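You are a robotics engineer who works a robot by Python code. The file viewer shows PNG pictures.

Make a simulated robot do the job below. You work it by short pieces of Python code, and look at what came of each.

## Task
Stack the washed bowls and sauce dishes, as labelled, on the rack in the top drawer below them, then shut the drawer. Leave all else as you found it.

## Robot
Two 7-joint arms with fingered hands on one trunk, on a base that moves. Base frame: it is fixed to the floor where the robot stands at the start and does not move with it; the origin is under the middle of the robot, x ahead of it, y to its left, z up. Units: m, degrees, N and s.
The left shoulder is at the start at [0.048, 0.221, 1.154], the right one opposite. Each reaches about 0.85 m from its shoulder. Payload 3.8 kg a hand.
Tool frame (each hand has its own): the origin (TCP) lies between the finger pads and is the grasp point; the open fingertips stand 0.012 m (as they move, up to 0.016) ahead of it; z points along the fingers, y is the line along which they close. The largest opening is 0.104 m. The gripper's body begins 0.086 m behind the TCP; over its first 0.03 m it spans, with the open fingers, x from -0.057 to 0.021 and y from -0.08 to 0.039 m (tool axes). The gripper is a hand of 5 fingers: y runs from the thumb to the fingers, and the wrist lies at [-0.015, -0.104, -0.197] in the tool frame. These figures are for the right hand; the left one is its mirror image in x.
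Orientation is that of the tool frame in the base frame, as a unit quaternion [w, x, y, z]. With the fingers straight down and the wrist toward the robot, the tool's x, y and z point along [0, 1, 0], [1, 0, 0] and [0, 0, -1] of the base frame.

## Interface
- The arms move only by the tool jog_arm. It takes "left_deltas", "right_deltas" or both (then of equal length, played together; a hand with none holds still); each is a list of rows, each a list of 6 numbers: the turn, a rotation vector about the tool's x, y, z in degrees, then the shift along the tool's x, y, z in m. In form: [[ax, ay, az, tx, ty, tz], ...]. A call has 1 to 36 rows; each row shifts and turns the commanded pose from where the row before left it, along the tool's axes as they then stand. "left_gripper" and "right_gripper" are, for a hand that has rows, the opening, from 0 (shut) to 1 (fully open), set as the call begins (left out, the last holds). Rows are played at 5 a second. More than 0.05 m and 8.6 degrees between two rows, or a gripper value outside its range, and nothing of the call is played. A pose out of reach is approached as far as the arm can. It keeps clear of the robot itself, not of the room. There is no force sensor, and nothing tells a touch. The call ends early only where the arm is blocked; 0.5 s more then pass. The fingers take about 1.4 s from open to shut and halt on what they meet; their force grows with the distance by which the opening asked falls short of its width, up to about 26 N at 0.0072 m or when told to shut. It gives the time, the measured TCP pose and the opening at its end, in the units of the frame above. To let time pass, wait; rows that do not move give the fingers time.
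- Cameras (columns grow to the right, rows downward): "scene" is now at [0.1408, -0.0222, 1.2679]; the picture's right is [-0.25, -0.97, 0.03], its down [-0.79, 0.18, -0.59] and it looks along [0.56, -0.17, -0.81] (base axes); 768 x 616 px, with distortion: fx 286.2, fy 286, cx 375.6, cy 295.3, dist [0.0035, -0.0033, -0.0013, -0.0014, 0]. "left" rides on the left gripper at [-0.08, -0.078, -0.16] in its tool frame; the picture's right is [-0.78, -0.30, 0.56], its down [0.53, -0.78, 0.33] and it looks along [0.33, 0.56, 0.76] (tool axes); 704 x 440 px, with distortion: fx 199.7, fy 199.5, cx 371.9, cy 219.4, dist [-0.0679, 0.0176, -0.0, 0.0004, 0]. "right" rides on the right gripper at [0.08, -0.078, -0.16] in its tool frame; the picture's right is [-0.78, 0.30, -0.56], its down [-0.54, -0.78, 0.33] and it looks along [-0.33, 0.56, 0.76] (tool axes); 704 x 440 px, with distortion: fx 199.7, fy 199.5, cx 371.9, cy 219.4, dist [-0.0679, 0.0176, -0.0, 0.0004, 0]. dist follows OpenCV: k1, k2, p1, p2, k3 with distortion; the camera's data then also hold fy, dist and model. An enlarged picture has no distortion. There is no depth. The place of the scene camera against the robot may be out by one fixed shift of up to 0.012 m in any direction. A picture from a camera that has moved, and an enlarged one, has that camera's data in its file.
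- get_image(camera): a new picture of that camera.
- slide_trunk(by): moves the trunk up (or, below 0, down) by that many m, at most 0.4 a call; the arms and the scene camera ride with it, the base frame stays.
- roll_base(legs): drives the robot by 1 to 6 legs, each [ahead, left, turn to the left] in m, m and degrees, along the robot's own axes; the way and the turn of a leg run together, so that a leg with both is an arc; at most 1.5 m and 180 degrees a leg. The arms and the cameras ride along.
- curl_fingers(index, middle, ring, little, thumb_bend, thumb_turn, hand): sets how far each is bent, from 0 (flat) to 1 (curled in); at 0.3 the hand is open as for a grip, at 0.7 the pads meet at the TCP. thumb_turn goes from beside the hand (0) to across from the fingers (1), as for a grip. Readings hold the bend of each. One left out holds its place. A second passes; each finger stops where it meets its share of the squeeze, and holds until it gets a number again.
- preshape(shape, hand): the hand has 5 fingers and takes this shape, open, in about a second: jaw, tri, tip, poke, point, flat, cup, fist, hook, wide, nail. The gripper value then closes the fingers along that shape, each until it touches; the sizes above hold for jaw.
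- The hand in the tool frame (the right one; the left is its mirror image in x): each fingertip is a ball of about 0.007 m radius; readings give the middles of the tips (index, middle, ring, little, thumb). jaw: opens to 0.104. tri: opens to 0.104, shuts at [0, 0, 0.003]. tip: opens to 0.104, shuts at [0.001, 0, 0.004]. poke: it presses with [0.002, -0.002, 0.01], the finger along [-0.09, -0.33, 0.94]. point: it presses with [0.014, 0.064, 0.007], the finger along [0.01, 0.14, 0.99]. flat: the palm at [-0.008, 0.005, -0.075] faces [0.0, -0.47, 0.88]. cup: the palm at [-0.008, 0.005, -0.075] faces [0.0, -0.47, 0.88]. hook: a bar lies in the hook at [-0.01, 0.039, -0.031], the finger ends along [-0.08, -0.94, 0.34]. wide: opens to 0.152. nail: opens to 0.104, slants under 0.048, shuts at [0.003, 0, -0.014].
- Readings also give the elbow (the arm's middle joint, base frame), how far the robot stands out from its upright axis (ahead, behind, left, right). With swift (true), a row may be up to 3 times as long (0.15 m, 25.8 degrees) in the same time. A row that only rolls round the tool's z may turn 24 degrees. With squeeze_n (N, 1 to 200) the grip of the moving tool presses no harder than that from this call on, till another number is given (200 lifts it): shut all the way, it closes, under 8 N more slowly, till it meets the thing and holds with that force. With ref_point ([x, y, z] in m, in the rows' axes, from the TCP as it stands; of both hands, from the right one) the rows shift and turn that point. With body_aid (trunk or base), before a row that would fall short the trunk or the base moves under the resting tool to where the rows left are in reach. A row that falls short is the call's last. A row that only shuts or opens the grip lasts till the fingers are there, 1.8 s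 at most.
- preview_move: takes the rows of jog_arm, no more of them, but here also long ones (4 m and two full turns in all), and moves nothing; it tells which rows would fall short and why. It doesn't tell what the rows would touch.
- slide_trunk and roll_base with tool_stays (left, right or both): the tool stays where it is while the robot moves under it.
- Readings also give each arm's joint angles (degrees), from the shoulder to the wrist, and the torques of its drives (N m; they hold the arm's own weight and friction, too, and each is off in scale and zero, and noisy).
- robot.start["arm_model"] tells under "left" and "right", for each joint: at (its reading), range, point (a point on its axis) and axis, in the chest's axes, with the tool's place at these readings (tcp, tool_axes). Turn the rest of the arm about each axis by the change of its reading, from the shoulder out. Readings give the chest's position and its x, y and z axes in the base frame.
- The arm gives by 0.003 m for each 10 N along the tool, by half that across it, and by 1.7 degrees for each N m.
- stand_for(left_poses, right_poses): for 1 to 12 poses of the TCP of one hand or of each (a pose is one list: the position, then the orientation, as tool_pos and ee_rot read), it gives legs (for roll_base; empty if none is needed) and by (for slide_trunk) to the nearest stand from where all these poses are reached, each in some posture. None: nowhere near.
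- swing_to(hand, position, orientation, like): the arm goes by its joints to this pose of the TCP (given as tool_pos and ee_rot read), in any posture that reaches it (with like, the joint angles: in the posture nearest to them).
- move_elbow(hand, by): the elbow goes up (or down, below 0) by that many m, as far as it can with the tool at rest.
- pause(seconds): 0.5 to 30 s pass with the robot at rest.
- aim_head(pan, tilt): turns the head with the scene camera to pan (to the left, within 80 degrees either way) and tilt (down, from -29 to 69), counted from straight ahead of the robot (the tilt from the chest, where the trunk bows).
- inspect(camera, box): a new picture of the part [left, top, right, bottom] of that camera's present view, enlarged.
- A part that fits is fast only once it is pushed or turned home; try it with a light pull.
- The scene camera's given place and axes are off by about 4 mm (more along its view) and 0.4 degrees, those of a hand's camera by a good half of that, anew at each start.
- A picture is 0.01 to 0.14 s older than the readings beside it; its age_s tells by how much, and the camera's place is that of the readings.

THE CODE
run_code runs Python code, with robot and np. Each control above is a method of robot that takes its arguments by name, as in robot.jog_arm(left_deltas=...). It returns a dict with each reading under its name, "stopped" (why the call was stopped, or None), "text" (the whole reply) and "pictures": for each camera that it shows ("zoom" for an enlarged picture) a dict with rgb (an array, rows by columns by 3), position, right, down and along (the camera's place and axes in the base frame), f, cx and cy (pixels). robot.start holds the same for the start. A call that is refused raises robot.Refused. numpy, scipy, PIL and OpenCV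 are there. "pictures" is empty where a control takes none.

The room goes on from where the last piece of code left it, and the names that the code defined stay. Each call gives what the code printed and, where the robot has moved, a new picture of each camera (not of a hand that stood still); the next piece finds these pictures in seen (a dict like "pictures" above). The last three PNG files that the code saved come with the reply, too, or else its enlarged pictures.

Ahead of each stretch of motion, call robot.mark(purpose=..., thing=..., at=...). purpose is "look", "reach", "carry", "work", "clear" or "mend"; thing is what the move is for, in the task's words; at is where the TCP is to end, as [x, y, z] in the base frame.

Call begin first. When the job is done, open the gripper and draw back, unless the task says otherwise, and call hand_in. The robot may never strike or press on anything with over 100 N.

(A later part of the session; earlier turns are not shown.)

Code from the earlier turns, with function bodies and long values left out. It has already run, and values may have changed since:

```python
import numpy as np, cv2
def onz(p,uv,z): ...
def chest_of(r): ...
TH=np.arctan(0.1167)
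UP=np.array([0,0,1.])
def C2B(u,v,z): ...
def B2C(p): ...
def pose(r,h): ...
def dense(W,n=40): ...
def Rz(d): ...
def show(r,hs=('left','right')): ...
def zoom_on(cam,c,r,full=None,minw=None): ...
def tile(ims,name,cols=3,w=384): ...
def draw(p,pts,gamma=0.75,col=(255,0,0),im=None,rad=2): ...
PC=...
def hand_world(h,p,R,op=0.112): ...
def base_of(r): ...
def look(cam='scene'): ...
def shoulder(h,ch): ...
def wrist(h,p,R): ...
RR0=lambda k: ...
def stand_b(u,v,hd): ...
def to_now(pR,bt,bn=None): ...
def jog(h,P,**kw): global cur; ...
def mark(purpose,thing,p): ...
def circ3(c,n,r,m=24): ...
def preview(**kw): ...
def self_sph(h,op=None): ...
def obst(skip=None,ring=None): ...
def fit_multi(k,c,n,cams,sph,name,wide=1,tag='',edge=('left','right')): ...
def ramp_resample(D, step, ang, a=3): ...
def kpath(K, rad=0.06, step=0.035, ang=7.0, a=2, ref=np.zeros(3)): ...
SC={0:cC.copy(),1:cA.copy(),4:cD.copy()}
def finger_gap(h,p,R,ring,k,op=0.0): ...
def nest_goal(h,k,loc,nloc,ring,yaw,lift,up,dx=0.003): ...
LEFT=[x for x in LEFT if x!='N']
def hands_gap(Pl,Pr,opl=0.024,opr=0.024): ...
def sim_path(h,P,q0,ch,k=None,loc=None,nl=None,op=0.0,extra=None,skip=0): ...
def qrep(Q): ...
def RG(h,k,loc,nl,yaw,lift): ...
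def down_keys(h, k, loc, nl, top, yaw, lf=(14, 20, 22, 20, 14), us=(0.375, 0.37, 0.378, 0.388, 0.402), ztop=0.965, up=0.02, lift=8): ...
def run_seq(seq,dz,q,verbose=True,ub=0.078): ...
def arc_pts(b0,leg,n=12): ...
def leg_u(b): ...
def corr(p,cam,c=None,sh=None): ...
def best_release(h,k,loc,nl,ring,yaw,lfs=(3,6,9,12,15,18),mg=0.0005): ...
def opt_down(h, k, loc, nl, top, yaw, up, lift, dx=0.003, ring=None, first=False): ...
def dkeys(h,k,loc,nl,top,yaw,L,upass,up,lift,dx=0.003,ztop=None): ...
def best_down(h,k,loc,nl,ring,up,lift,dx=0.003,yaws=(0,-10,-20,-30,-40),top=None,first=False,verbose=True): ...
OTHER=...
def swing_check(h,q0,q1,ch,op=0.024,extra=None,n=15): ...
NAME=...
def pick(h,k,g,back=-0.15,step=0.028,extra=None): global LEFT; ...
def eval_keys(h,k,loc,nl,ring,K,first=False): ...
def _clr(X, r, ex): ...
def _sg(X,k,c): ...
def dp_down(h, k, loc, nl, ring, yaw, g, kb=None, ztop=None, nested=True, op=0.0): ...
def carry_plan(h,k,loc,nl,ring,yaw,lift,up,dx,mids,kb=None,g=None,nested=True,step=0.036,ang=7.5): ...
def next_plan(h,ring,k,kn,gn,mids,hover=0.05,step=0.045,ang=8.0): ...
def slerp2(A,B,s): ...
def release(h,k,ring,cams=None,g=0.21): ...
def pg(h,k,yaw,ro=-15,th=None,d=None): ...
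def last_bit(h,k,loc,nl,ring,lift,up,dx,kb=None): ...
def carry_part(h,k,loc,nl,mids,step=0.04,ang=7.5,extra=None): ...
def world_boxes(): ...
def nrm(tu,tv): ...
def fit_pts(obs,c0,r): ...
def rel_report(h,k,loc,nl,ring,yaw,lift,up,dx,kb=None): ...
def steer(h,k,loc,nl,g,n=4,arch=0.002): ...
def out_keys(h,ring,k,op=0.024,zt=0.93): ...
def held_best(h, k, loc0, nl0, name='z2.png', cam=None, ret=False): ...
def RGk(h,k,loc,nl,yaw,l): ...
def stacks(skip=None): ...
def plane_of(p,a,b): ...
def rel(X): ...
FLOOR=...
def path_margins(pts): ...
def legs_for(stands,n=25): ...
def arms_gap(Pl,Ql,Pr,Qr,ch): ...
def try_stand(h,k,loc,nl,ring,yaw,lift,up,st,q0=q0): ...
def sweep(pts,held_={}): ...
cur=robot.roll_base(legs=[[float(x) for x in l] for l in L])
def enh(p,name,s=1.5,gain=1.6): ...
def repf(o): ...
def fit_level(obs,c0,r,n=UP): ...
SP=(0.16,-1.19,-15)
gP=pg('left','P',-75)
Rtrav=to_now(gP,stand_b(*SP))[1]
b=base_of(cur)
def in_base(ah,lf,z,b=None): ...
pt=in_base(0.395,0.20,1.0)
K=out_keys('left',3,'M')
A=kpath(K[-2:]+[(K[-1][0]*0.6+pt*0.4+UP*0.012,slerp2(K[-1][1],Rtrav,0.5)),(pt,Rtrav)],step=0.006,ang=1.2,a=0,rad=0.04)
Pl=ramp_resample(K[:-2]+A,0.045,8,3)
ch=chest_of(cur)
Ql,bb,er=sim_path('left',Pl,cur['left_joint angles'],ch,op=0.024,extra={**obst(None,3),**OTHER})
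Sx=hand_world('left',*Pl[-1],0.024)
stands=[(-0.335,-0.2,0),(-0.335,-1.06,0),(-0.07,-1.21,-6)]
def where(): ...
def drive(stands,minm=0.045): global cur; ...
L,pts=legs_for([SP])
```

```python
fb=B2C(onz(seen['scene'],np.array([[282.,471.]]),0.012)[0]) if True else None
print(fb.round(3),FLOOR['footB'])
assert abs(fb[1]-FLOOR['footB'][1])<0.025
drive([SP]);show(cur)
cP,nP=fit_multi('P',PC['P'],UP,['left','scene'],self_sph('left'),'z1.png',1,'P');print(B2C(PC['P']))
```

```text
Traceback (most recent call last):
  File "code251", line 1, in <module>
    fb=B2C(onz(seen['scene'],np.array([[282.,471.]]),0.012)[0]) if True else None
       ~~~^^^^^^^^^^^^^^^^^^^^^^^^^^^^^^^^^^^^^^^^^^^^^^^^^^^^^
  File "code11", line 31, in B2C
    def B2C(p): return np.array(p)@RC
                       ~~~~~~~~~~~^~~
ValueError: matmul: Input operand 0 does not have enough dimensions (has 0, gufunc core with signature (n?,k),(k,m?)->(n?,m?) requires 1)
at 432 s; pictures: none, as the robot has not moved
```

```python
fb=B2C(np.ravel(onz(look('scene'),np.array([[282.,471.]]),0.012)))
print(fb.round(3),FLOOR['footB'])
assert abs(fb[1]-FLOOR['footB'][1])<0.025
drive([SP]);show(cur)
cP,nP=fit_multi('P',PC['P'],UP,['left','scene'],self_sph('left'),'z1.png',1,'P');print(B2C(PC['P']))
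```

```text
[ 0.18  -0.852  0.012] (0.187, -0.853)
(0.158, -1.19, -15.2) None 434.0
t 434.0 stopped None base [0.0187, -1.2003, -21.9] chest [-0.0001, -1.1929, 1.2818] [0.9284, -0.3705, -0.0286] trunk [-0.353, 0.104]
left uvz [ 0.5941 -1.1018  0.9994] [-0.218, 0.968, 0.041, 0.114] open 0.0222 q [76.7, 62.2, -84.7, 123.7, 67.0, -74.3, -4.5] tq [11.43, 1.4, 7.52, 0.89, -0.31, 0.3, 0.08] elbow [0.3561, -0.8324, 1.2428]
right uvz [ 0.4497 -1.5137  0.9905] [-0.018, 0.63, 0.73, -0.266] open 0.0224 q [70.2, 66.3, -81.5, 129.7, 55.1, -85.5, 28.5] tq [9.53, 2.4, 7.9, 1.73, -0.51, 0.04, 0.01] elbow [-0.0111, -1.6996, 1.2348]
   left None q 
   scene rim [ 0.7442 -0.7398  0.912 ] foot [ 0.7442 -0.7398  0.8848] tilt [0.1 0. ] q 1.0
P P rim [ 0.7442 -0.7398  0.912 ] foot [ 0.7442 -0.7398  0.8848] tilt [0.1 0. ]
[ 0.745  -0.7382  0.9112]
at 434 s; pictures: scene, right, left, z1.png
```

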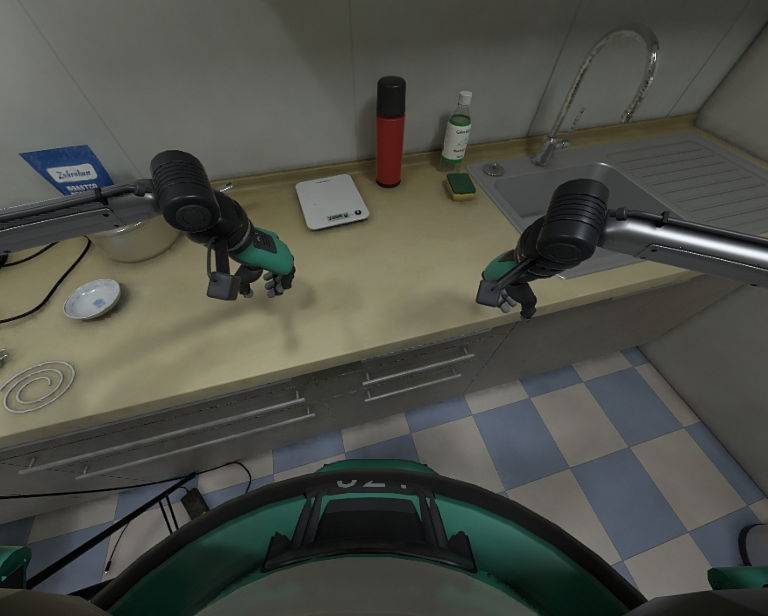

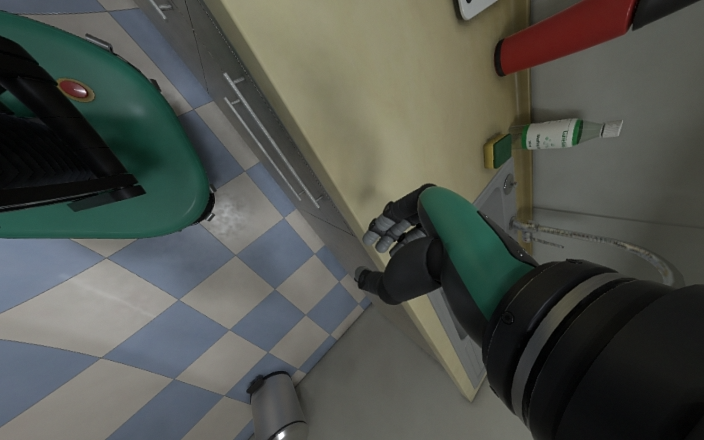

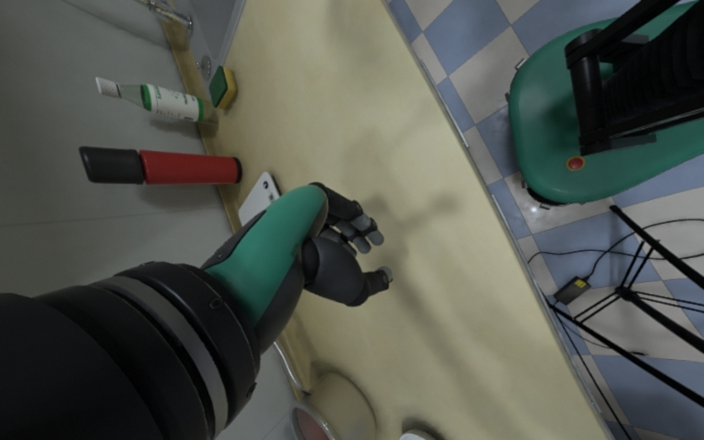

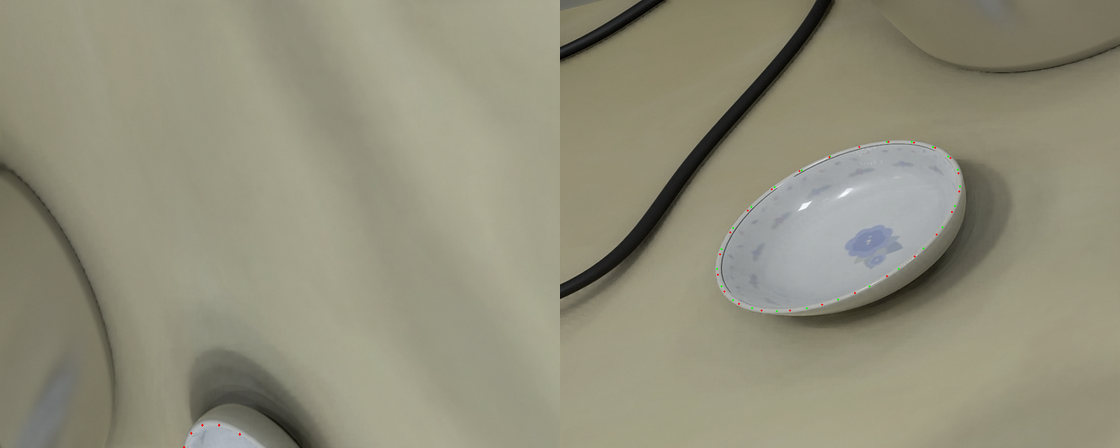

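```python
PC['P']=C2B(0.7447,-0.7392,0.9112)
gP=pg('left','P',-78)
hov=(gP[0]-gP[1][:,2]*0.025+UP*0.035,gP[1])
p,R=pose(cur,'left')
P=kpath([(p,R),(hov[0]*0.85+p*0.15+UP*0.025,gP[1]),hov],step=0.045,ang=8,a=3,rad=0.05)
Q,bb,er=sim_path('left',P,cur['left_joint angles'],chest_of(cur),op=0.024,extra={**obst(),**OTHER})
print(len(P)-1,qrep(Q),er,{a:x for a,x in bb.items() if x<0.08},Q[-1].round())
assert min(bb.values())>0.015 and er<0.002 and preview(left=P)
mark('reach',NAME['P'],gP[0]); jog('left',P); show(cur)
cP,nP=fit_multi('P',PC['P'],UP,['left','scene'],self_sph('left'),'z1.png',1,'P');print(B2C(PC['P']))
```

```text
11 q4 76..123 q6 -74..-60 q1 72..76 q2 62..81 q7 -73..-4 0.00016290506105157867 {'h.counter': 0.057, 'h.P': 0.035, 'h.pot': 0.052} [ 73.  77. -83.  77.  96. -61. -74.]
t 436.5 stopped None base [0.0186, -1.2003, -21.8] chest [0.0006, -1.1916, 1.2821] [0.9284, -0.3703, -0.03] trunk [-0.353, 0.104]
left uvz [ 0.7508 -0.799   0.9635] [-0.211, 0.97, 0.018, 0.118] open 0.0222 q [72.1, 77.1, -82.3, 77.0, 96.2, -61.0, -73.6] tq [10.82, 4.41, 7.65, -0.07, 0.18, 0.39, 0.08] elbow [0.3055, -0.7756, 1.2519]
right uvz [ 0.4506 -1.5141  0.9899] [-0.018, 0.63, 0.73, -0.266] open 0.0224 q [70.2, 66.3, -81.5, 129.7, 55.0, -85.5, 28.5] tq [9.94, 1.78, 8.19, 1.41, -0.42, -0.09, -0.01] elbow [-0.0111, -1.6996, 1.2348]
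   left rim [ 0.745  -0.7391  0.9113] foot [ 0.745  -0.7391  0.8841] tilt [ 0.1 -0.1] q 1.0
   scene rim [ 0.7444 -0.7396  0.9117] foot [ 0.7444 -0.7396  0.8845] tilt [0. 0.] q 0.94
P P rim [ 0.7447 -0.7394  0.9115] foot [ 0.7447 -0.7394  0.8843] tilt [ 0.1 -0. ]
[ 0.7447 -0.7392  0.9112]
at 437 s; pictures: scene, left, z1.png
```

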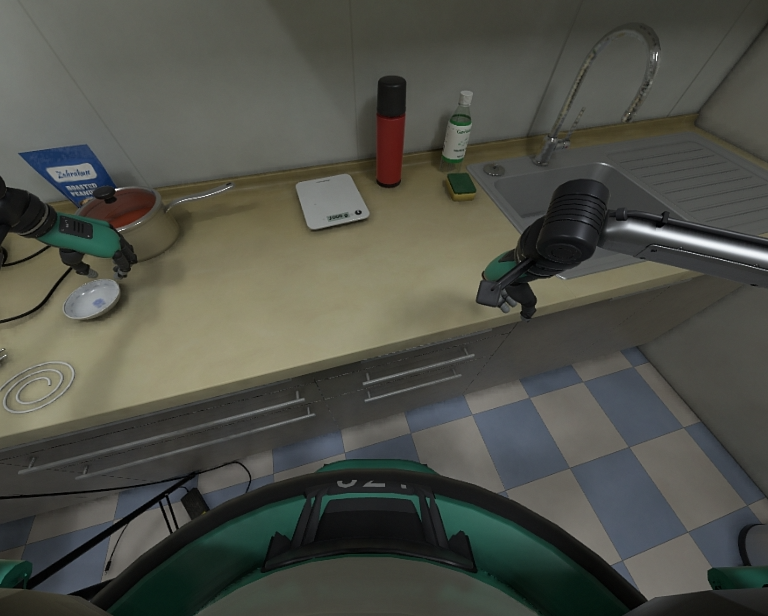

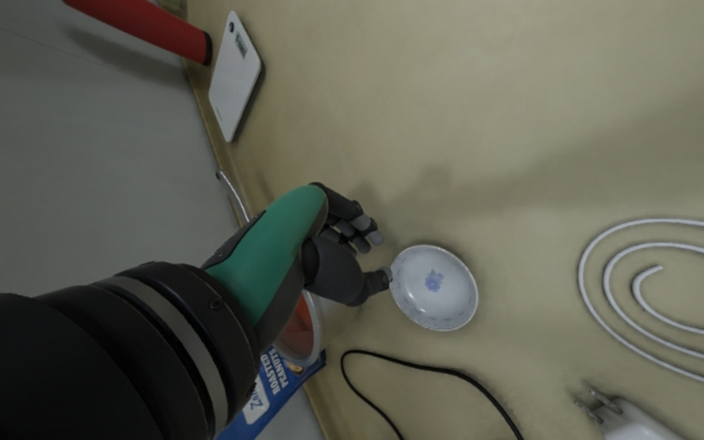

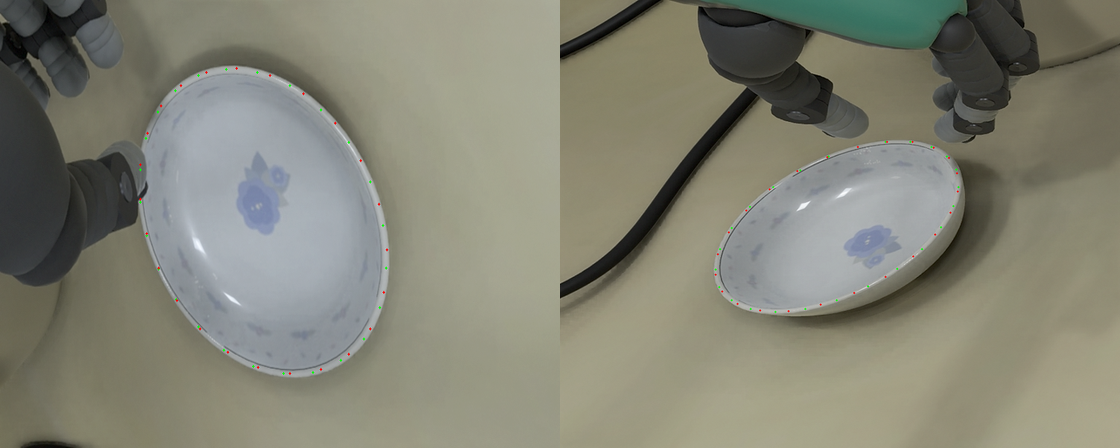

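```python
PC['P']=C2B(0.7449,-0.7392,0.9112)
gP=pg('left','P',-78)
lp,np_=pick('left','P',gP,-0.15,extra=OTHER)
show(cur);print(LEFT)
```

```text
7 q4 69..76 q6 -61..-54 q1 66..72 q2 72..76 q7 -78..-73 {'h.counter': 0.0}
open 0.0222 dz [-0.017  -0.0134 -0.005   0.0085  0.0008] r [0.0609 0.0625 0.0702 0.083  0.0269]
err [-0.0007  0.0014  0.0005]
open 0.0001 dz [-0.0117 -0.0062  0.0028  0.016  -0.0038] r [0.0502 0.0501 0.0551 0.0671 0.0395]
nominal [-0.0026 -0.0438  0.0146]
  q 0.97 at pinch: height 0.0012 radial -0.0006 [-0.0086 -0.0433  0.0119] tilt [-2.2 -3.3] rim [ 0.7337 -0.7418  0.9464]
  q 0.97 at pinch: height 0.0012 radial -0.0006 [-0.0086 -0.0433  0.012 ] tilt [-2.2 -3.3] rim [ 0.7337 -0.7417  0.9464]
  q 0.97 at pinch: height 0.0012 radial -0.0006 [-0.0086 -0.0433  0.012 ] tilt [-2.3 -3.3] rim [ 0.7337 -0.7417  0.9464]
t 440.9 stopped None base [0.0186, -1.2003, -21.8] chest [0.0005, -1.1917, 1.2821] [0.9284, -0.3703, -0.0299] trunk [-0.353, 0.104]
left uvz [ 0.7481 -0.7849  0.9413] [-0.212, 0.97, 0.017, 0.116] open 0.0001 q [68.3, 76.5, -81.2, 74.1, 97.4, -58.8, -76.7] tq [11.6, 4.56, 7.68, -0.39, 0.27, 0.21, -0.02] elbow [0.3022, -0.7774, 1.2465]
right uvz [ 0.4507 -1.5142  0.99  ] [-0.018, 0.63, 0.73, -0.266] open 0.0224 q [70.2, 66.3, -81.5, 129.7, 55.1, -85.5, 28.5] tq [9.68, 1.96, 7.93, 1.36, -0.46, -0.05, -0.01] elbow [-0.0111, -1.6996, 1.2348]
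[]
at 441 s; pictures: scene, left, z2.png
```

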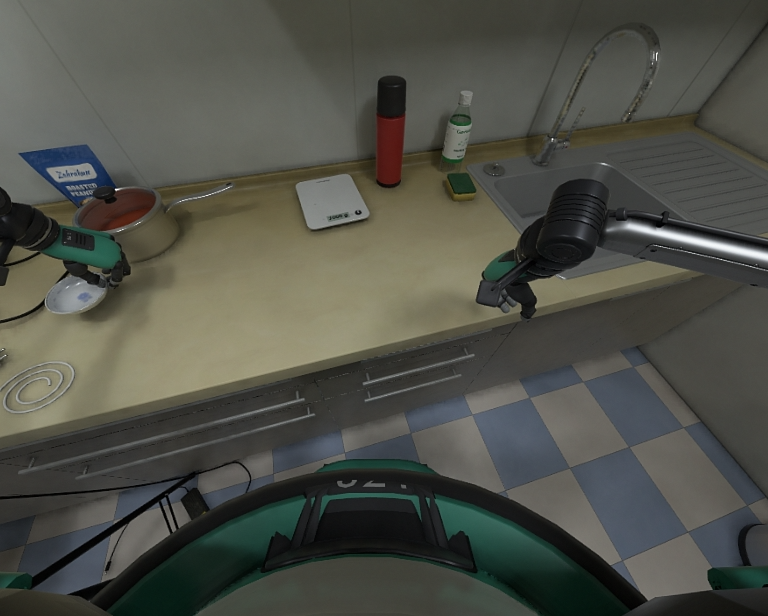

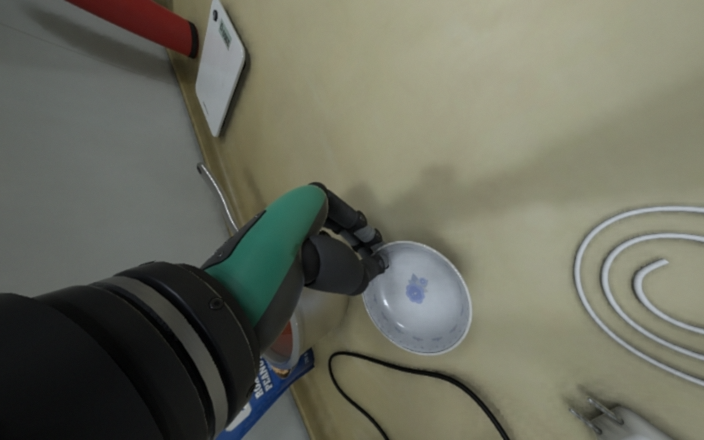

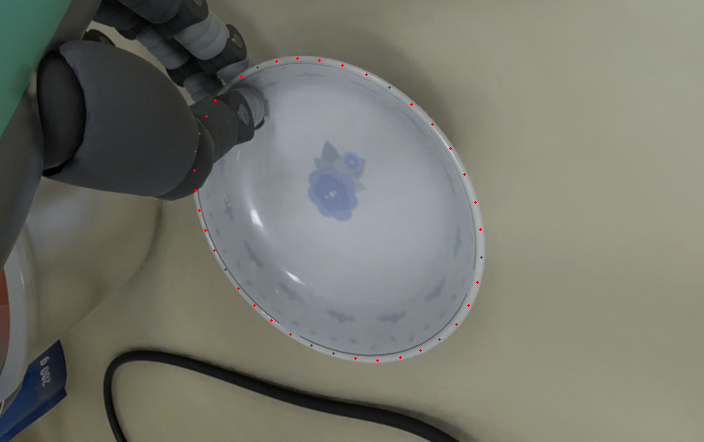

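```python
S4=(-0.01,0.02,-38)
for yaw in(-5,-15,-22): try_stand('left','P',lp,np_,4,yaw,9,0.014,S4)
best_release('left','P',lp,np_,4,-15,lfs=(3,6,8,10,12))
for yaw in(-10,-18):
    g=nest_goal('left','P',lp,np_,4,yaw,9,0.022,0.004)
    K,c_,prof=dp_down('left','P',lp,np_,4,yaw,g)
    print('  ',[B2C(p+R@lp).round(3).tolist() for p,R in K[:2]],eval_keys('left','P',lp,np_,4,K))
hd=where()[2]
c1=B2C(in_base(0.345,0.18,0.995))
P,m,er=carry_part('left','P',lp,np_,[(0.69,-0.80,0.99,-66,3),(c1[0],c1[1],c1[2],hd+16,6)],step=0.04,ang=7)
b=base_of(cur);Sx=hand_world('left',*P[-1],0.0);print('ahead',((Sx[:,:2]-b[:2])@Rz(b[2])[:2,0]+Sx[:,3]).max(),np.linalg.norm(wrist('left',*P[-1])-shoulder('left',chest_of(cur))),hands_gap(P,[pose(cur,'right')]))
print(preview(left=P))
```

```text
(-0.01, 0.02, -38) yaw -5 d 0.552 e 0.0000 [ 39.  26. -78.  66.  19. -66.  80.] counter 0.054 counter 0.04 bar 0.066 footA 0.132
(-0.01, 0.02, -38) yaw -15 d 0.548 e 0.0001 [ 39.  27. -80.  68.  19. -62.  73.] counter 0.057 railR 0.03 bar 0.066 footA 0.132
(-0.01, 0.02, -38) yaw -22 d 0.546 e 0.0000 [ 40.  28. -82.  69.  19. -59.  68.] face 0.059 railR 0.023 bar 0.066 footA 0.132
lift 3 up,dx,gap,fgap (0.014, 0.006, 0.0008, 0.0011)
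lift 6 up,dx,gap,fgap (0.0115, 0.006, 0.0006, 0.001)
lift 8 up,dx,gap,fgap (0.0115, 0.004, 0.0008, 0.0011)
lift 10 up,dx,gap,fgap (0.012, 0.003, 0.0005, 0.0027)
lift 12 up,dx,gap,fgap (0.013, 0.004, 0.0008, 0.0056)
   [[0.38, -0.093, 0.936], [0.377, -0.093, 0.912]] {'h.counter': (0.019, 25), 'c.face': (0.027, 24), 'p.s4': (0.023, 31)}
   [[0.38, -0.093, 0.936], [0.377, -0.093, 0.912]] {'p.railF': (0.028, 19), 'h.counter': (0.021, 23), 'c.face': (0.024, 24), 'p.s4': (0.023, 32)}
15 rows q4 74..125 q6 -94..-58 q1 68..71 q2 56..84 q7 -76..70 e 0.0002 {} [ 72.  57. -81. 125.  52. -94.  70.]
ahead 0.4531594048229409 0.338838773826266 0.163
True
at 441 s; pictures: scene
```

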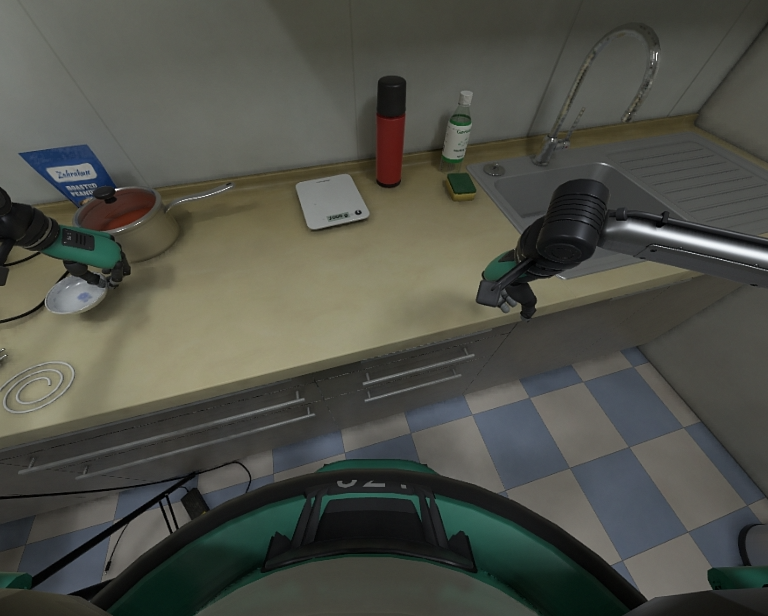

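```python
mark('carry',NAME['P'],P[-1][0]); jog('left',P); show(cur)
l1,n1=held_best('left','P',lp,np_,'z2.png')
back=[(-0.07,-1.21,-6),(-0.335,-1.06,0),(-0.335,-0.25,0)]
L,pts=legs_for(back+[S4]);print(np.round(L,3).tolist(),path_margins(pts));print(sweep(pts,{'left':('P',lp,np_)}),cur['stands out'])
for alt in([(-0.335,-0.2,0)],[(-0.335,-0.15,0)]):
    L,pts=legs_for(back[:2]+alt+[S4]);print(np.round(L,3).tolist(),path_margins(pts));print(sweep(pts,{'left':('P',lp,np_)}))
```

```text
t 444.4 stopped None base [0.0186, -1.2003, -21.8] chest [0.0006, -1.1919, 1.2826] [0.9284, -0.3703, -0.0298] trunk [-0.353, 0.104]
left uvz [ 0.5834 -1.1054  0.9953] [-0.173, 0.78, 0.601, 0.003] open 0.0001 q [72.7, 56.8, -82.5, 125.4, 52.8, -94.1, 70.4] tq [12.83, 0.35, 7.46, 1.02, -0.44, -0.21, -0.03] elbow [0.3687, -0.8515, 1.2259]
right uvz [ 0.4507 -1.5143  0.9899] [-0.018, 0.629, 0.73, -0.266] open 0.0224 q [70.1, 66.2, -81.6, 129.7, 55.0, -85.5, 28.5] tq [9.77, 2.09, 8.02, 1.25, -0.41, -0.06, -0.02] elbow [-0.0131, -1.7018, 1.2305]
  q 0.91 at pinch: height -0.0011 radial 0.0013 [-0.0095 -0.0445  0.012 ] tilt [-7.   0.5] rim [ 0.5364 -1.1068  0.9938]
  q 0.90 at pinch: height -0.0009 radial 0.0013 [-0.0094 -0.0445  0.0122] tilt [-6.9  0.3] rim [ 0.5364 -1.1067  0.9937]
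  q 0.90 at pinch: height -0.0008 radial 0.0013 [-0.0094 -0.0444  0.0122] tilt [-6.9  0.3] rim [ 0.5364 -1.1067  0.9936]
[[-0.22, -0.061, 9.144], [-0.273, 0.136, 6.0], [0.0, 0.81, 0.0], [0.223, 0.368, -38.0]] {'footA': 0.054, 'footB': 0.066, 'loop': 0.085, 'loop2': 0.143, 'plug': 0.168, 't1leg': 0.07, 't1leg2': 0.129, 't2leg': 0.2, 'bar': np.float64(0.066)}
{'left.counter': 0.092, 'left.pole': 0.087, 'right.counter': 0.089, 'right.pole': 0.094, 'pleft.counter': 0.08} [0.453, 0.352, 0.514, 0.543]
[[-0.22, -0.061, 9.144], [-0.273, 0.136, 6.0], [-0.0, 0.86, 0.0], [0.24, 0.32, -38.0]] {'footA': 0.065, 'footB': 0.066, 'loop': 0.085, 'loop2': 0.143, 'plug': 0.168, 't1leg': 0.07, 't1leg2': 0.129, 't2leg': 0.2, 'bar': np.float64(0.066)}
{'left.counter': 0.092, 'left.pole': 0.087, 'right.counter': 0.089, 'right.pole': 0.094, 'pleft.counter': 0.08}
[[-0.22, -0.061, 9.144], [-0.273, 0.136, 6.0], [0.0, 0.91, 0.0], [0.257, 0.271, -38.0]] {'footA': 0.065, 'footB': 0.066, 'loop': 0.085, 'loop2': 0.143, 'plug': 0.168, 't1leg': 0.07, 't1leg2': 0.129, 't2leg': 0.2, 'bar': np.float64(0.066)}
{'left.counter': 0.092, 'left.pole': 0.087, 'right.counter': 0.089, 'right.pole': 0.094, 'pleft.counter': 0.08}
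at 444 s; pictures: scene, left, z2.png
```

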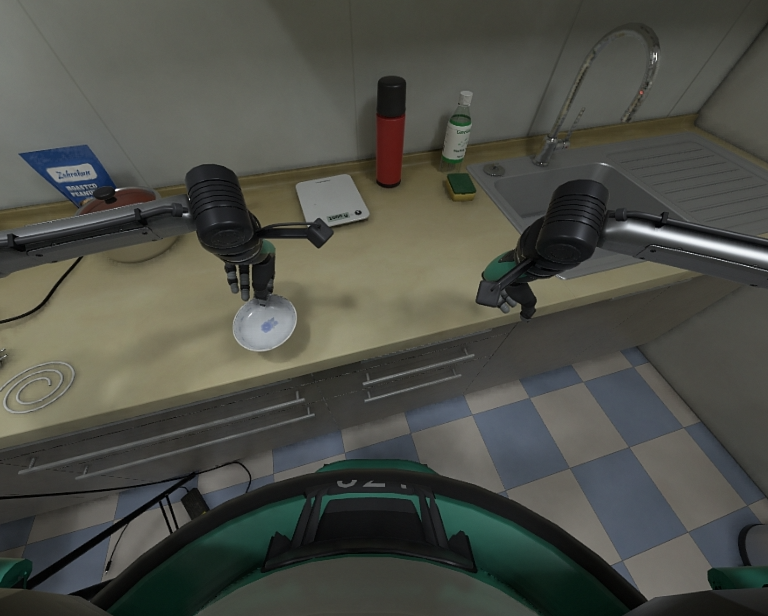

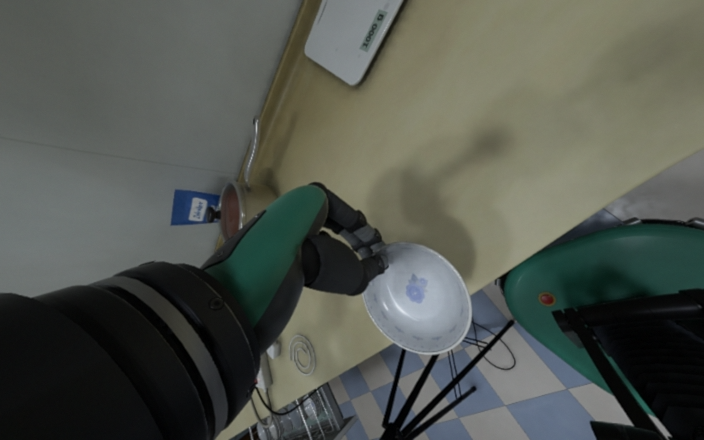

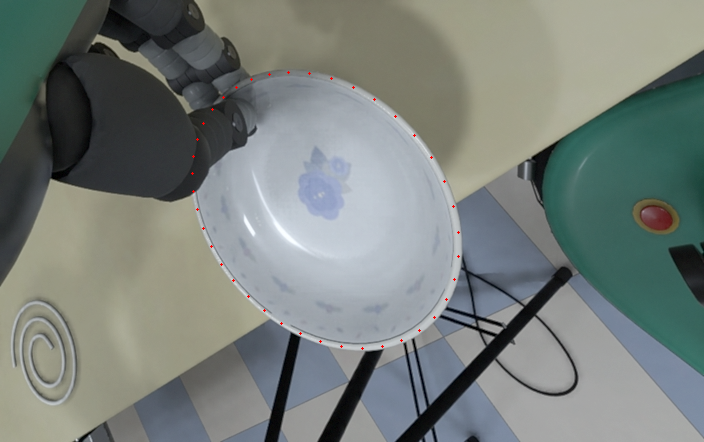

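```python
mark('carry',NAME['P'],to_now(pose(cur,'left'),base_of(cur),stand_b(*S4))[0])
drive(back[:2])
drive([(-0.335,-0.2,0)])
L,pts=legs_for([S4]);print(np.round(L,3).tolist(),path_margins(pts));sw=sweep(pts,{'left':('P',lp,np_)});print(sw)
assert min(sw.values())>0.05
drive([S4]);show(cur)
cE,nE=fit_multi('E',SC[4],UP,['left','scene'],self_sph('left'),'z1.png',1,'E');print(B2C(SC[4]))
l1,n1=held_best('left','P',lp,np_,'z2.png')
l2,n2=held_best('left','P',lp,np_,'z3.png',cam='scene')
```

```text
(-0.338, -1.061, 0.6) None 447.8
(-0.332, -0.204, -0.6) None 453.2
[[0.234, 0.323, -37.356]] {'footA': 0.073, 'footB': 0.502, 'loop': 0.265, 'loop2': 0.34, 'plug': 0.168, 't1leg': 0.662, 't1leg2': 0.871, 't2leg': 0.203, 'bar': np.float64(0.066)}
{'left.counter': 0.108, 'right.pole': 0.09}
(-0.009, 0.021, -37.9) None 456.2
t 456.2 stopped None base [-0.0067, 0.0223, -44.6] chest [-0.018, 0.0377, 1.2824] [0.7129, -0.7006, -0.0305] trunk [-0.353, 0.103]
left uvz [ 0.4192 -0.0642  0.9958] [-0.166, 0.884, 0.436, 0.037] open 0.0001 q [72.6, 56.8, -82.5, 125.5, 52.4, -94.0, 70.6] tq [12.27, 1.4, 7.31, 1.13, -0.46, -0.09, -0.01] elbow [0.4504, 0.2065, 1.2247]
right uvz [ 0.1373 -0.3898  0.9904] [-0.071, 0.761, 0.591, -0.258] open 0.0224 q [70.1, 66.3, -81.6, 129.7, 55.0, -85.5, 28.5] tq [9.95, 1.82, 7.95, 1.25, -0.42, -0.18, -0.01] elbow [-0.2251, -0.4229, 1.2333]
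   left rim [ 0.4114 -0.0924  0.6594] foot [ 0.4118 -0.0898  0.6324] tilt [-0.9 -5.5] q 0.88
   scene rim [ 0.412  -0.0925  0.6573] foot [ 0.412  -0.0926  0.6301] tilt [0.1 0.3] q 1.0
E E rim [ 0.4117 -0.0924  0.6583] foot [ 0.4119 -0.0912  0.6312] tilt [-0.4 -2.6]
[ 0.4121 -0.0927  0.6564]
  q 0.69 at pinch: height -0.0002 radial 0.0030 [-0.0057 -0.0449  0.0176] tilt [-8.2  7.6] rim [ 0.3763 -0.0423  0.9897]
  q 0.61 at pinch: height 0.0017 radial 0.0032 [-0.0058 -0.0446  0.0187] tilt [-7.1  7.6] rim [ 0.3764 -0.0421  0.9886]
  q 0.62 at pinch: height -0.0057 radial -0.0015 [-0.009  -0.0434  0.0073] tilt [-5.1  9. ] rim [ 0.377  -0.0489  0.9984]
  q 0.84 at pinch: height -0.0032 radial 0.0032 [-0.006  -0.046   0.0155] tilt [-9.7  6.4] rim [ 0.3754 -0.0427  0.9919]
  q 0.83 at pinch: height -0.0031 radial 0.0032 [-0.006  -0.046   0.0155] tilt [-9.7  6.3] rim [ 0.3754 -0.0427  0.9919]
  q 0.83 at pinch: height -0.0032 radial 0.0032 [-0.006  -0.046   0.0154] tilt [-9.7  6.4] rim [ 0.3754 -0.0427  0.992 ]
at 456 s; pictures: scene, right, left, z1.png, z2.png, z3.png
```

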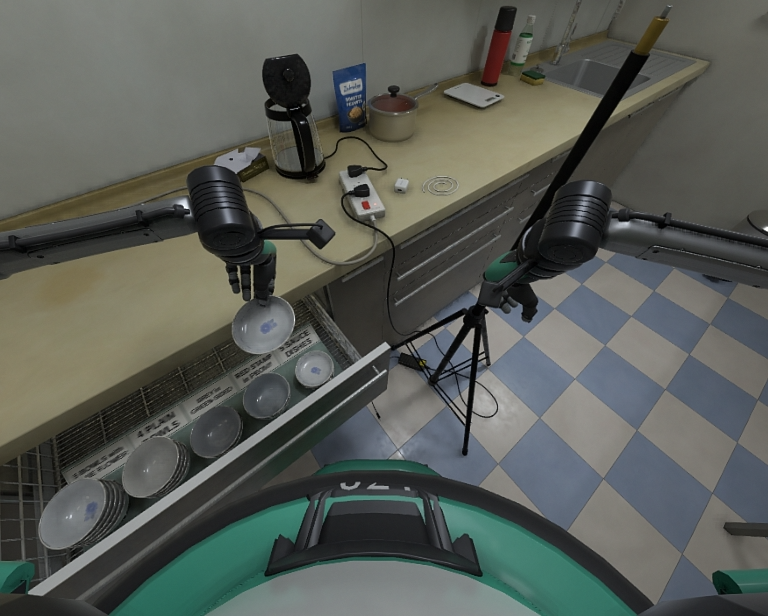

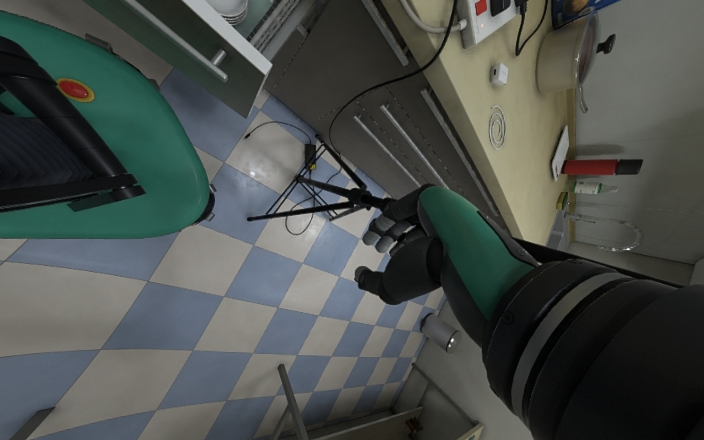

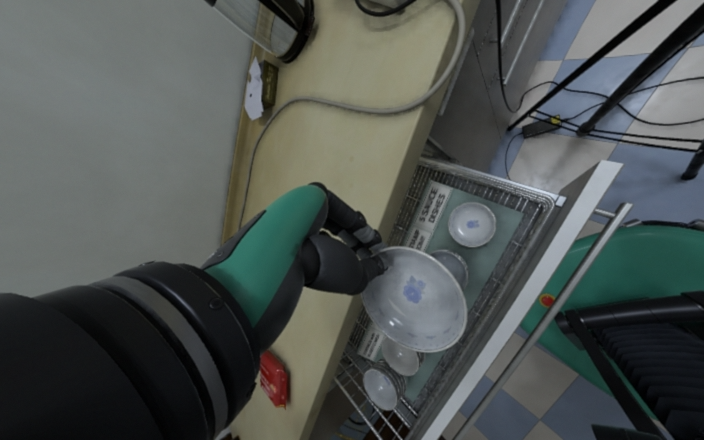

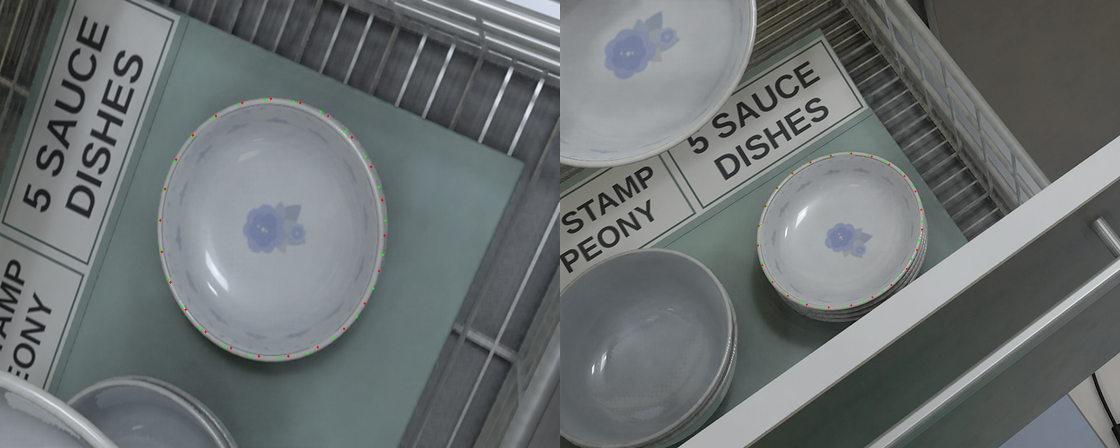

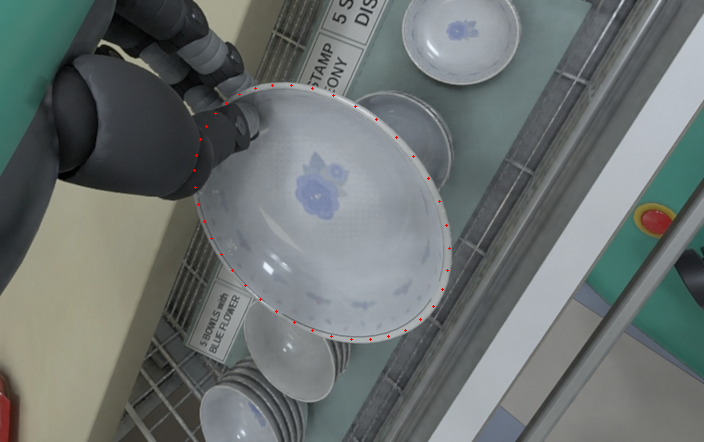

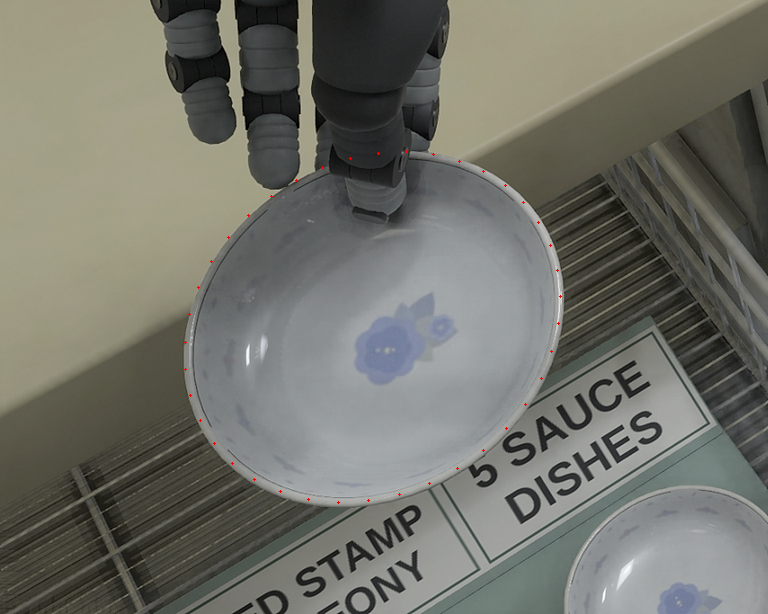

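```python
p,R=pose(cur,'left');r=RR0('P')
zl=corr(zoom_on('left',p+R@lp,r*1.2),'left');zs=corr(zoom_on('scene',p+R@lp,r*1.2),'scene')
pl=np.array([(235,97),(270,86),(310,88),(350,101),(390,129),(422,167),(442,210),(449,255),(441,297),(418,325),(380,339),(340,338),(300,325),(260,299),(228,265),(205,222),(197,195)],float)
ps=np.array([(420,155),(460,163),(505,187),(540,225),(558,275),(557,335),(535,395),(495,445),(440,482),(380,500),(320,502),(265,487),(220,450),(193,400),(187,345),(200,290),(230,240),(270,200),(315,173)],float)
for obs in([(zl,pl)],[(zs,ps)],[(zl,pl),(zs,ps)]):
    o=fit_pts(obs,p+R@lp,r);repf(o);print('   ',(R.T@(o[0]-p)).round(4))
lp2,np2=R.T@(o[0]-p),R.T@o[1]
tile([draw(zl,circ3(o[0],o[1],r,50),rad=1),draw(zs,circ3(o[0],o[1],r,50),rad=1)],'z1.png',cols=2,w=700)
print(cur['left_fingertips'],np.degrees(np.arccos(np2@np_)))
best_release('left','P',lp2,np2,4,-20,lfs=(3,6,8,10,12))
for yaw in(-15,-22):
    rel_report('left','P',lp2,np2,4,yaw,8,0.0135,0.004)
    P,g,m,er=carry_plan('left','P',lp2,np2,4,yaw,8,0.023,0.004,[])
```

```text
[ 0.3759 -0.0424  0.9896] [-8.1  7.4] 0.24
    [-0.006  -0.0451  0.0177]
[ 0.3755 -0.0428  0.9903] [-10.    6.6] 0.15
    [-0.0064 -0.0454  0.0171]
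[ 0.3756 -0.0427  0.9901] [-9.2  7.6] 0.39
    [-0.0063 -0.0454  0.0172]
[[-0.0061, 0.0049, 0.0045], [0.0113, 0.0042, 0.0045], [0.0279, -0.0002, 0.0], [0.0421, 0.0015, -0.0119], [-0.0009, -0.0069, 0.0019]] 6.3711943401636235
lift 3 up,dx,gap,fgap (0.013, 0.005, 0.0006, 0.0011)
lift 6 up,dx,gap,fgap (0.0105, 0.005, 0.0007, 0.001)
lift 8 up,dx,gap,fgap (0.0115, 0.004, 0.0008, 0.0017)
lift 10 up,dx,gap,fgap (0.012, 0.003, 0.0005, 0.0027)
lift 12 up,dx,gap,fgap (0.013, 0.004, 0.0008, 0.0055)
-15 8 0.0135 0.004 gap 0.0028 fgap 0.0032 foot off 0.0059 {'counter': 0.025, 'railR': 0.024}
13 rows q4 60..125 q6 -96..-61 q1 52..72 q2 23..56 q7 70..99 e 0.0002 {'h.counter': 0.016, 'h.railR': 0.027, 'p.s4': 0.023} [ 52.  23. -97.  61.  40. -62.  75.]
  gaps [0.0339, 0.016, 0.0105, 0.0091, 0.0088] 0.0114
-22 8 0.0135 0.004 gap 0.0028 fgap 0.0032 foot off 0.0059 {'counter': 0.029, 'railR': 0.014}
13 rows q4 61..125 q6 -94..-59 q1 52..72 q2 23..56 q7 70..92 e 0.0002 {'h.face': 0.027, 'h.counter': 0.018, 'h.railR': 0.018, 'p.s4': 0.023} [ 53.  24. -97.  62.  39. -60.  70.]
  gaps [0.0439, 0.0195, 0.0099, 0.0084, 0.0088] 0.0114
at 456 s; pictures: z1.png
```

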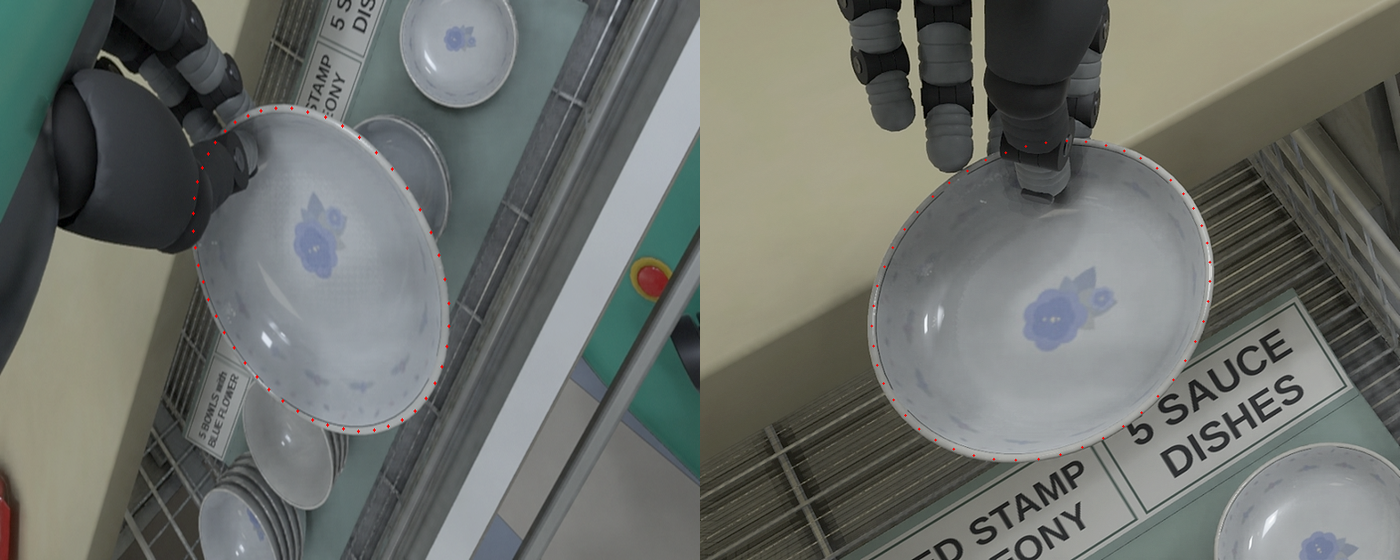

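```python
lp,np_=lp2,np2
P,g,m,er=carry_plan('left','P',lp,np_,4,-17,8,0.023,0.004,[])
assert m>0.012 and er<0.002 and preview(left=P)
mark('carry',NAME['P'],g[0]); jog('left',P); show(cur)
l1,n1=held_best('left','P',lp,np_,'z2.png')
l2,n2=held_best('left','P',lp,np_,'z3.png',cam='scene')
print(B2C(SC[4]))
```

```text
13 rows q4 60..125 q6 -95..-61 q1 52..72 q2 23..56 q7 70..98 e 0.0002 {'h.counter': 0.017, 'h.railR': 0.024, 'p.s4': 0.023} [ 52.  24. -97.  61.  40. -61.  73.]
  gaps [0.0382, 0.018, 0.0098, 0.0084, 0.0088] 0.0114
t 459.9 stopped None base [-0.007, 0.0222, -44.6] chest [-0.0187, 0.0372, 1.2846] [0.713, -0.7005, -0.0294] trunk [-0.353, 0.103]
left uvz [ 0.4596 -0.1083  0.681 ] [-0.206, 0.837, 0.506, 0.024] open 0.0001 q [51.5, 23.4, -95.6, 60.7, 38.6, -61.4, 73.4] tq [14.75, 0.76, 5.11, 1.54, -0.36, -0.33, 0.03] elbow [0.3774, 0.0838, 1.0958]
right uvz [ 0.1353 -0.3907  0.9895] [-0.07, 0.761, 0.591, -0.258] open 0.0224 q [70.1, 66.2, -81.6, 129.6, 54.9, -85.4, 28.5] tq [9.89, 2.26, 7.87, 1.53, -0.43, -0.06, -0.01] elbow [-0.2251, -0.4229, 1.2333]
  q 0.90 at pinch: height 0.0004 radial -0.0015 [-0.0055 -0.044   0.0167] tilt [-7.3  2.3] rim [ 0.4145 -0.0941  0.6784]
  q 0.89 at pinch: height 0.0006 radial -0.0014 [-0.0055 -0.044   0.0169] tilt [-7.3  2.2] rim [ 0.4145 -0.094   0.6783]
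  q 0.88 at pinch: height 0.0005 radial -0.0015 [-0.0055 -0.044   0.0168] tilt [-7.3  2.2] rim [ 0.4145 -0.094   0.6784]
  q 0.68 at pinch: height -0.0021 radial -0.0004 [-0.0046 -0.046   0.0155] tilt [-7.6  2.8] rim [ 0.4133 -0.0931  0.6805]
  q 0.66 at pinch: height -0.0028 radial -0.0003 [-0.0045 -0.0463  0.0151] tilt [-7.9  2.4] rim [ 0.4131 -0.0931  0.681 ]
  q 0.65 at pinch: height -0.0033 radial -0.0002 [-0.0043 -0.0466  0.0147] tilt [-8.1  1.9] rim [ 0.413  -0.093   0.6815]
[ 0.4121 -0.0927  0.6564]
at 460 s; pictures: scene, left, z2.png, z3.png
```

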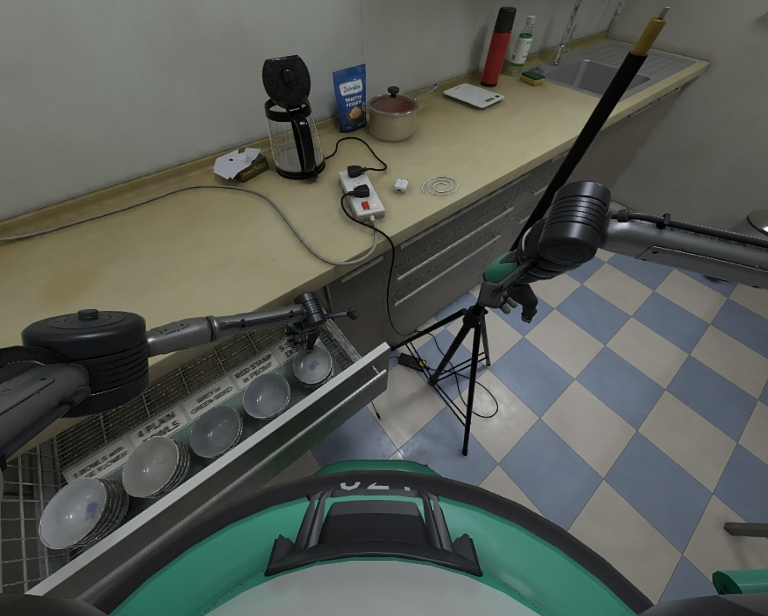

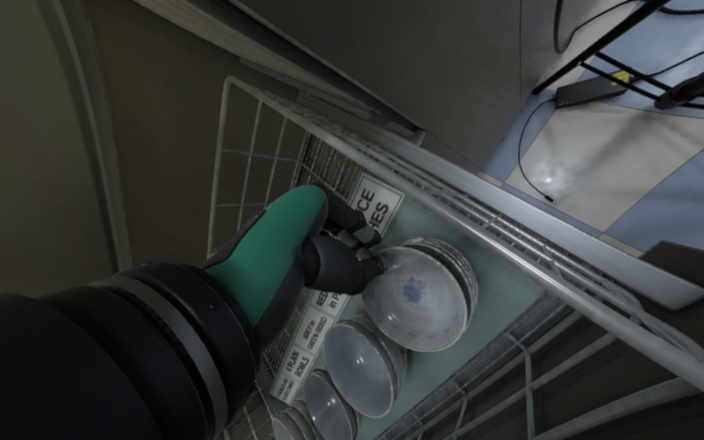

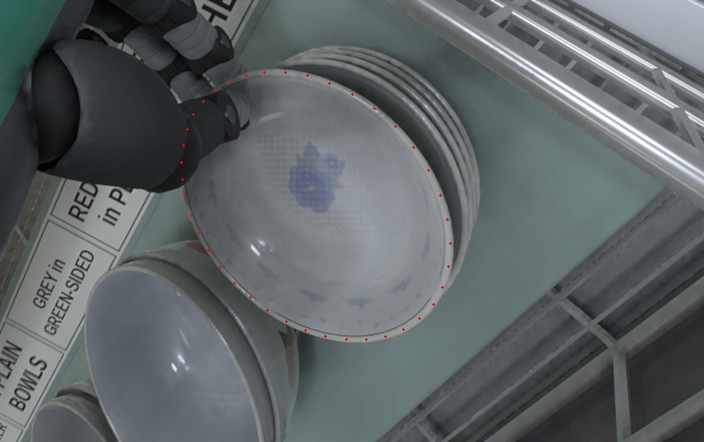

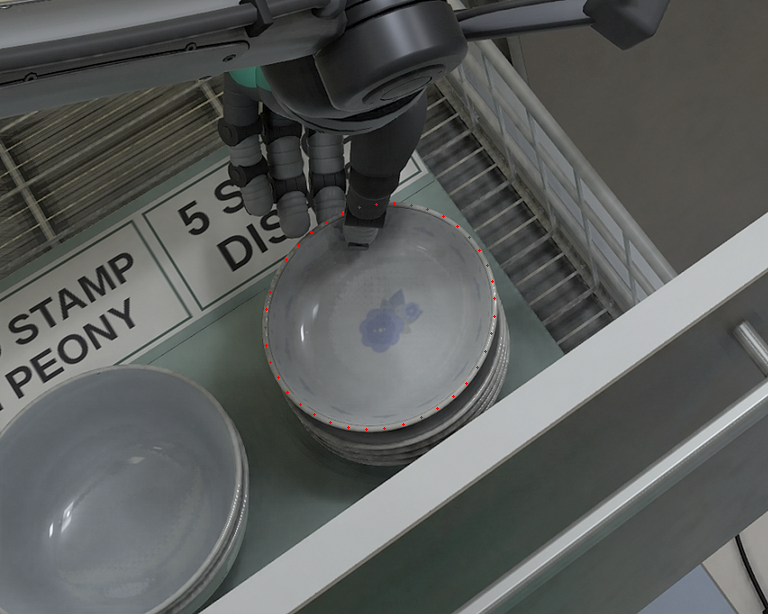

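```python
lp=(l1*2+l2)/3;np_=(n1*2+n2);np_/=np.linalg.norm(np_)
P=last_bit('left','P',lp,np_,4,8,0.013,0.004)
mark('carry',NAME['P'],P[-1][0]); jog('left',P)
p,R=pose(cur,'left');print('err',B2C(p-P[-1][0]).round(4),'fgap',finger_gap('left',p,R,4,'P',0.002))
l1,n1=held_best('left','P',lp,np_,'z2.png')
```

```text
shift [ 0.      0.0004 -0.0096] turn 0.2 gap 0.0023 fgap 0.0018 {'counter': 0.028, 'railR': 0.021}
err [0.0001 0.0021 0.0015] fgap 0.002548850815677896
  q 0.85 at pinch: height 0.0016 radial -0.0007 [-0.005  -0.0434  0.0175] tilt [-7.4  2.2] rim [ 0.4151 -0.0911  0.6696]
  q 0.84 at pinch: height 0.0015 radial -0.0007 [-0.005  -0.0434  0.0175] tilt [-7.4  2.2] rim [ 0.4151 -0.0911  0.6696]
  q 0.84 at pinch: height 0.0013 radial -0.0007 [-0.005  -0.0434  0.0173] tilt [-7.5  2.3] rim [ 0.4152 -0.0912  0.6698]
at 461 s; pictures: scene, left, z2.png
```

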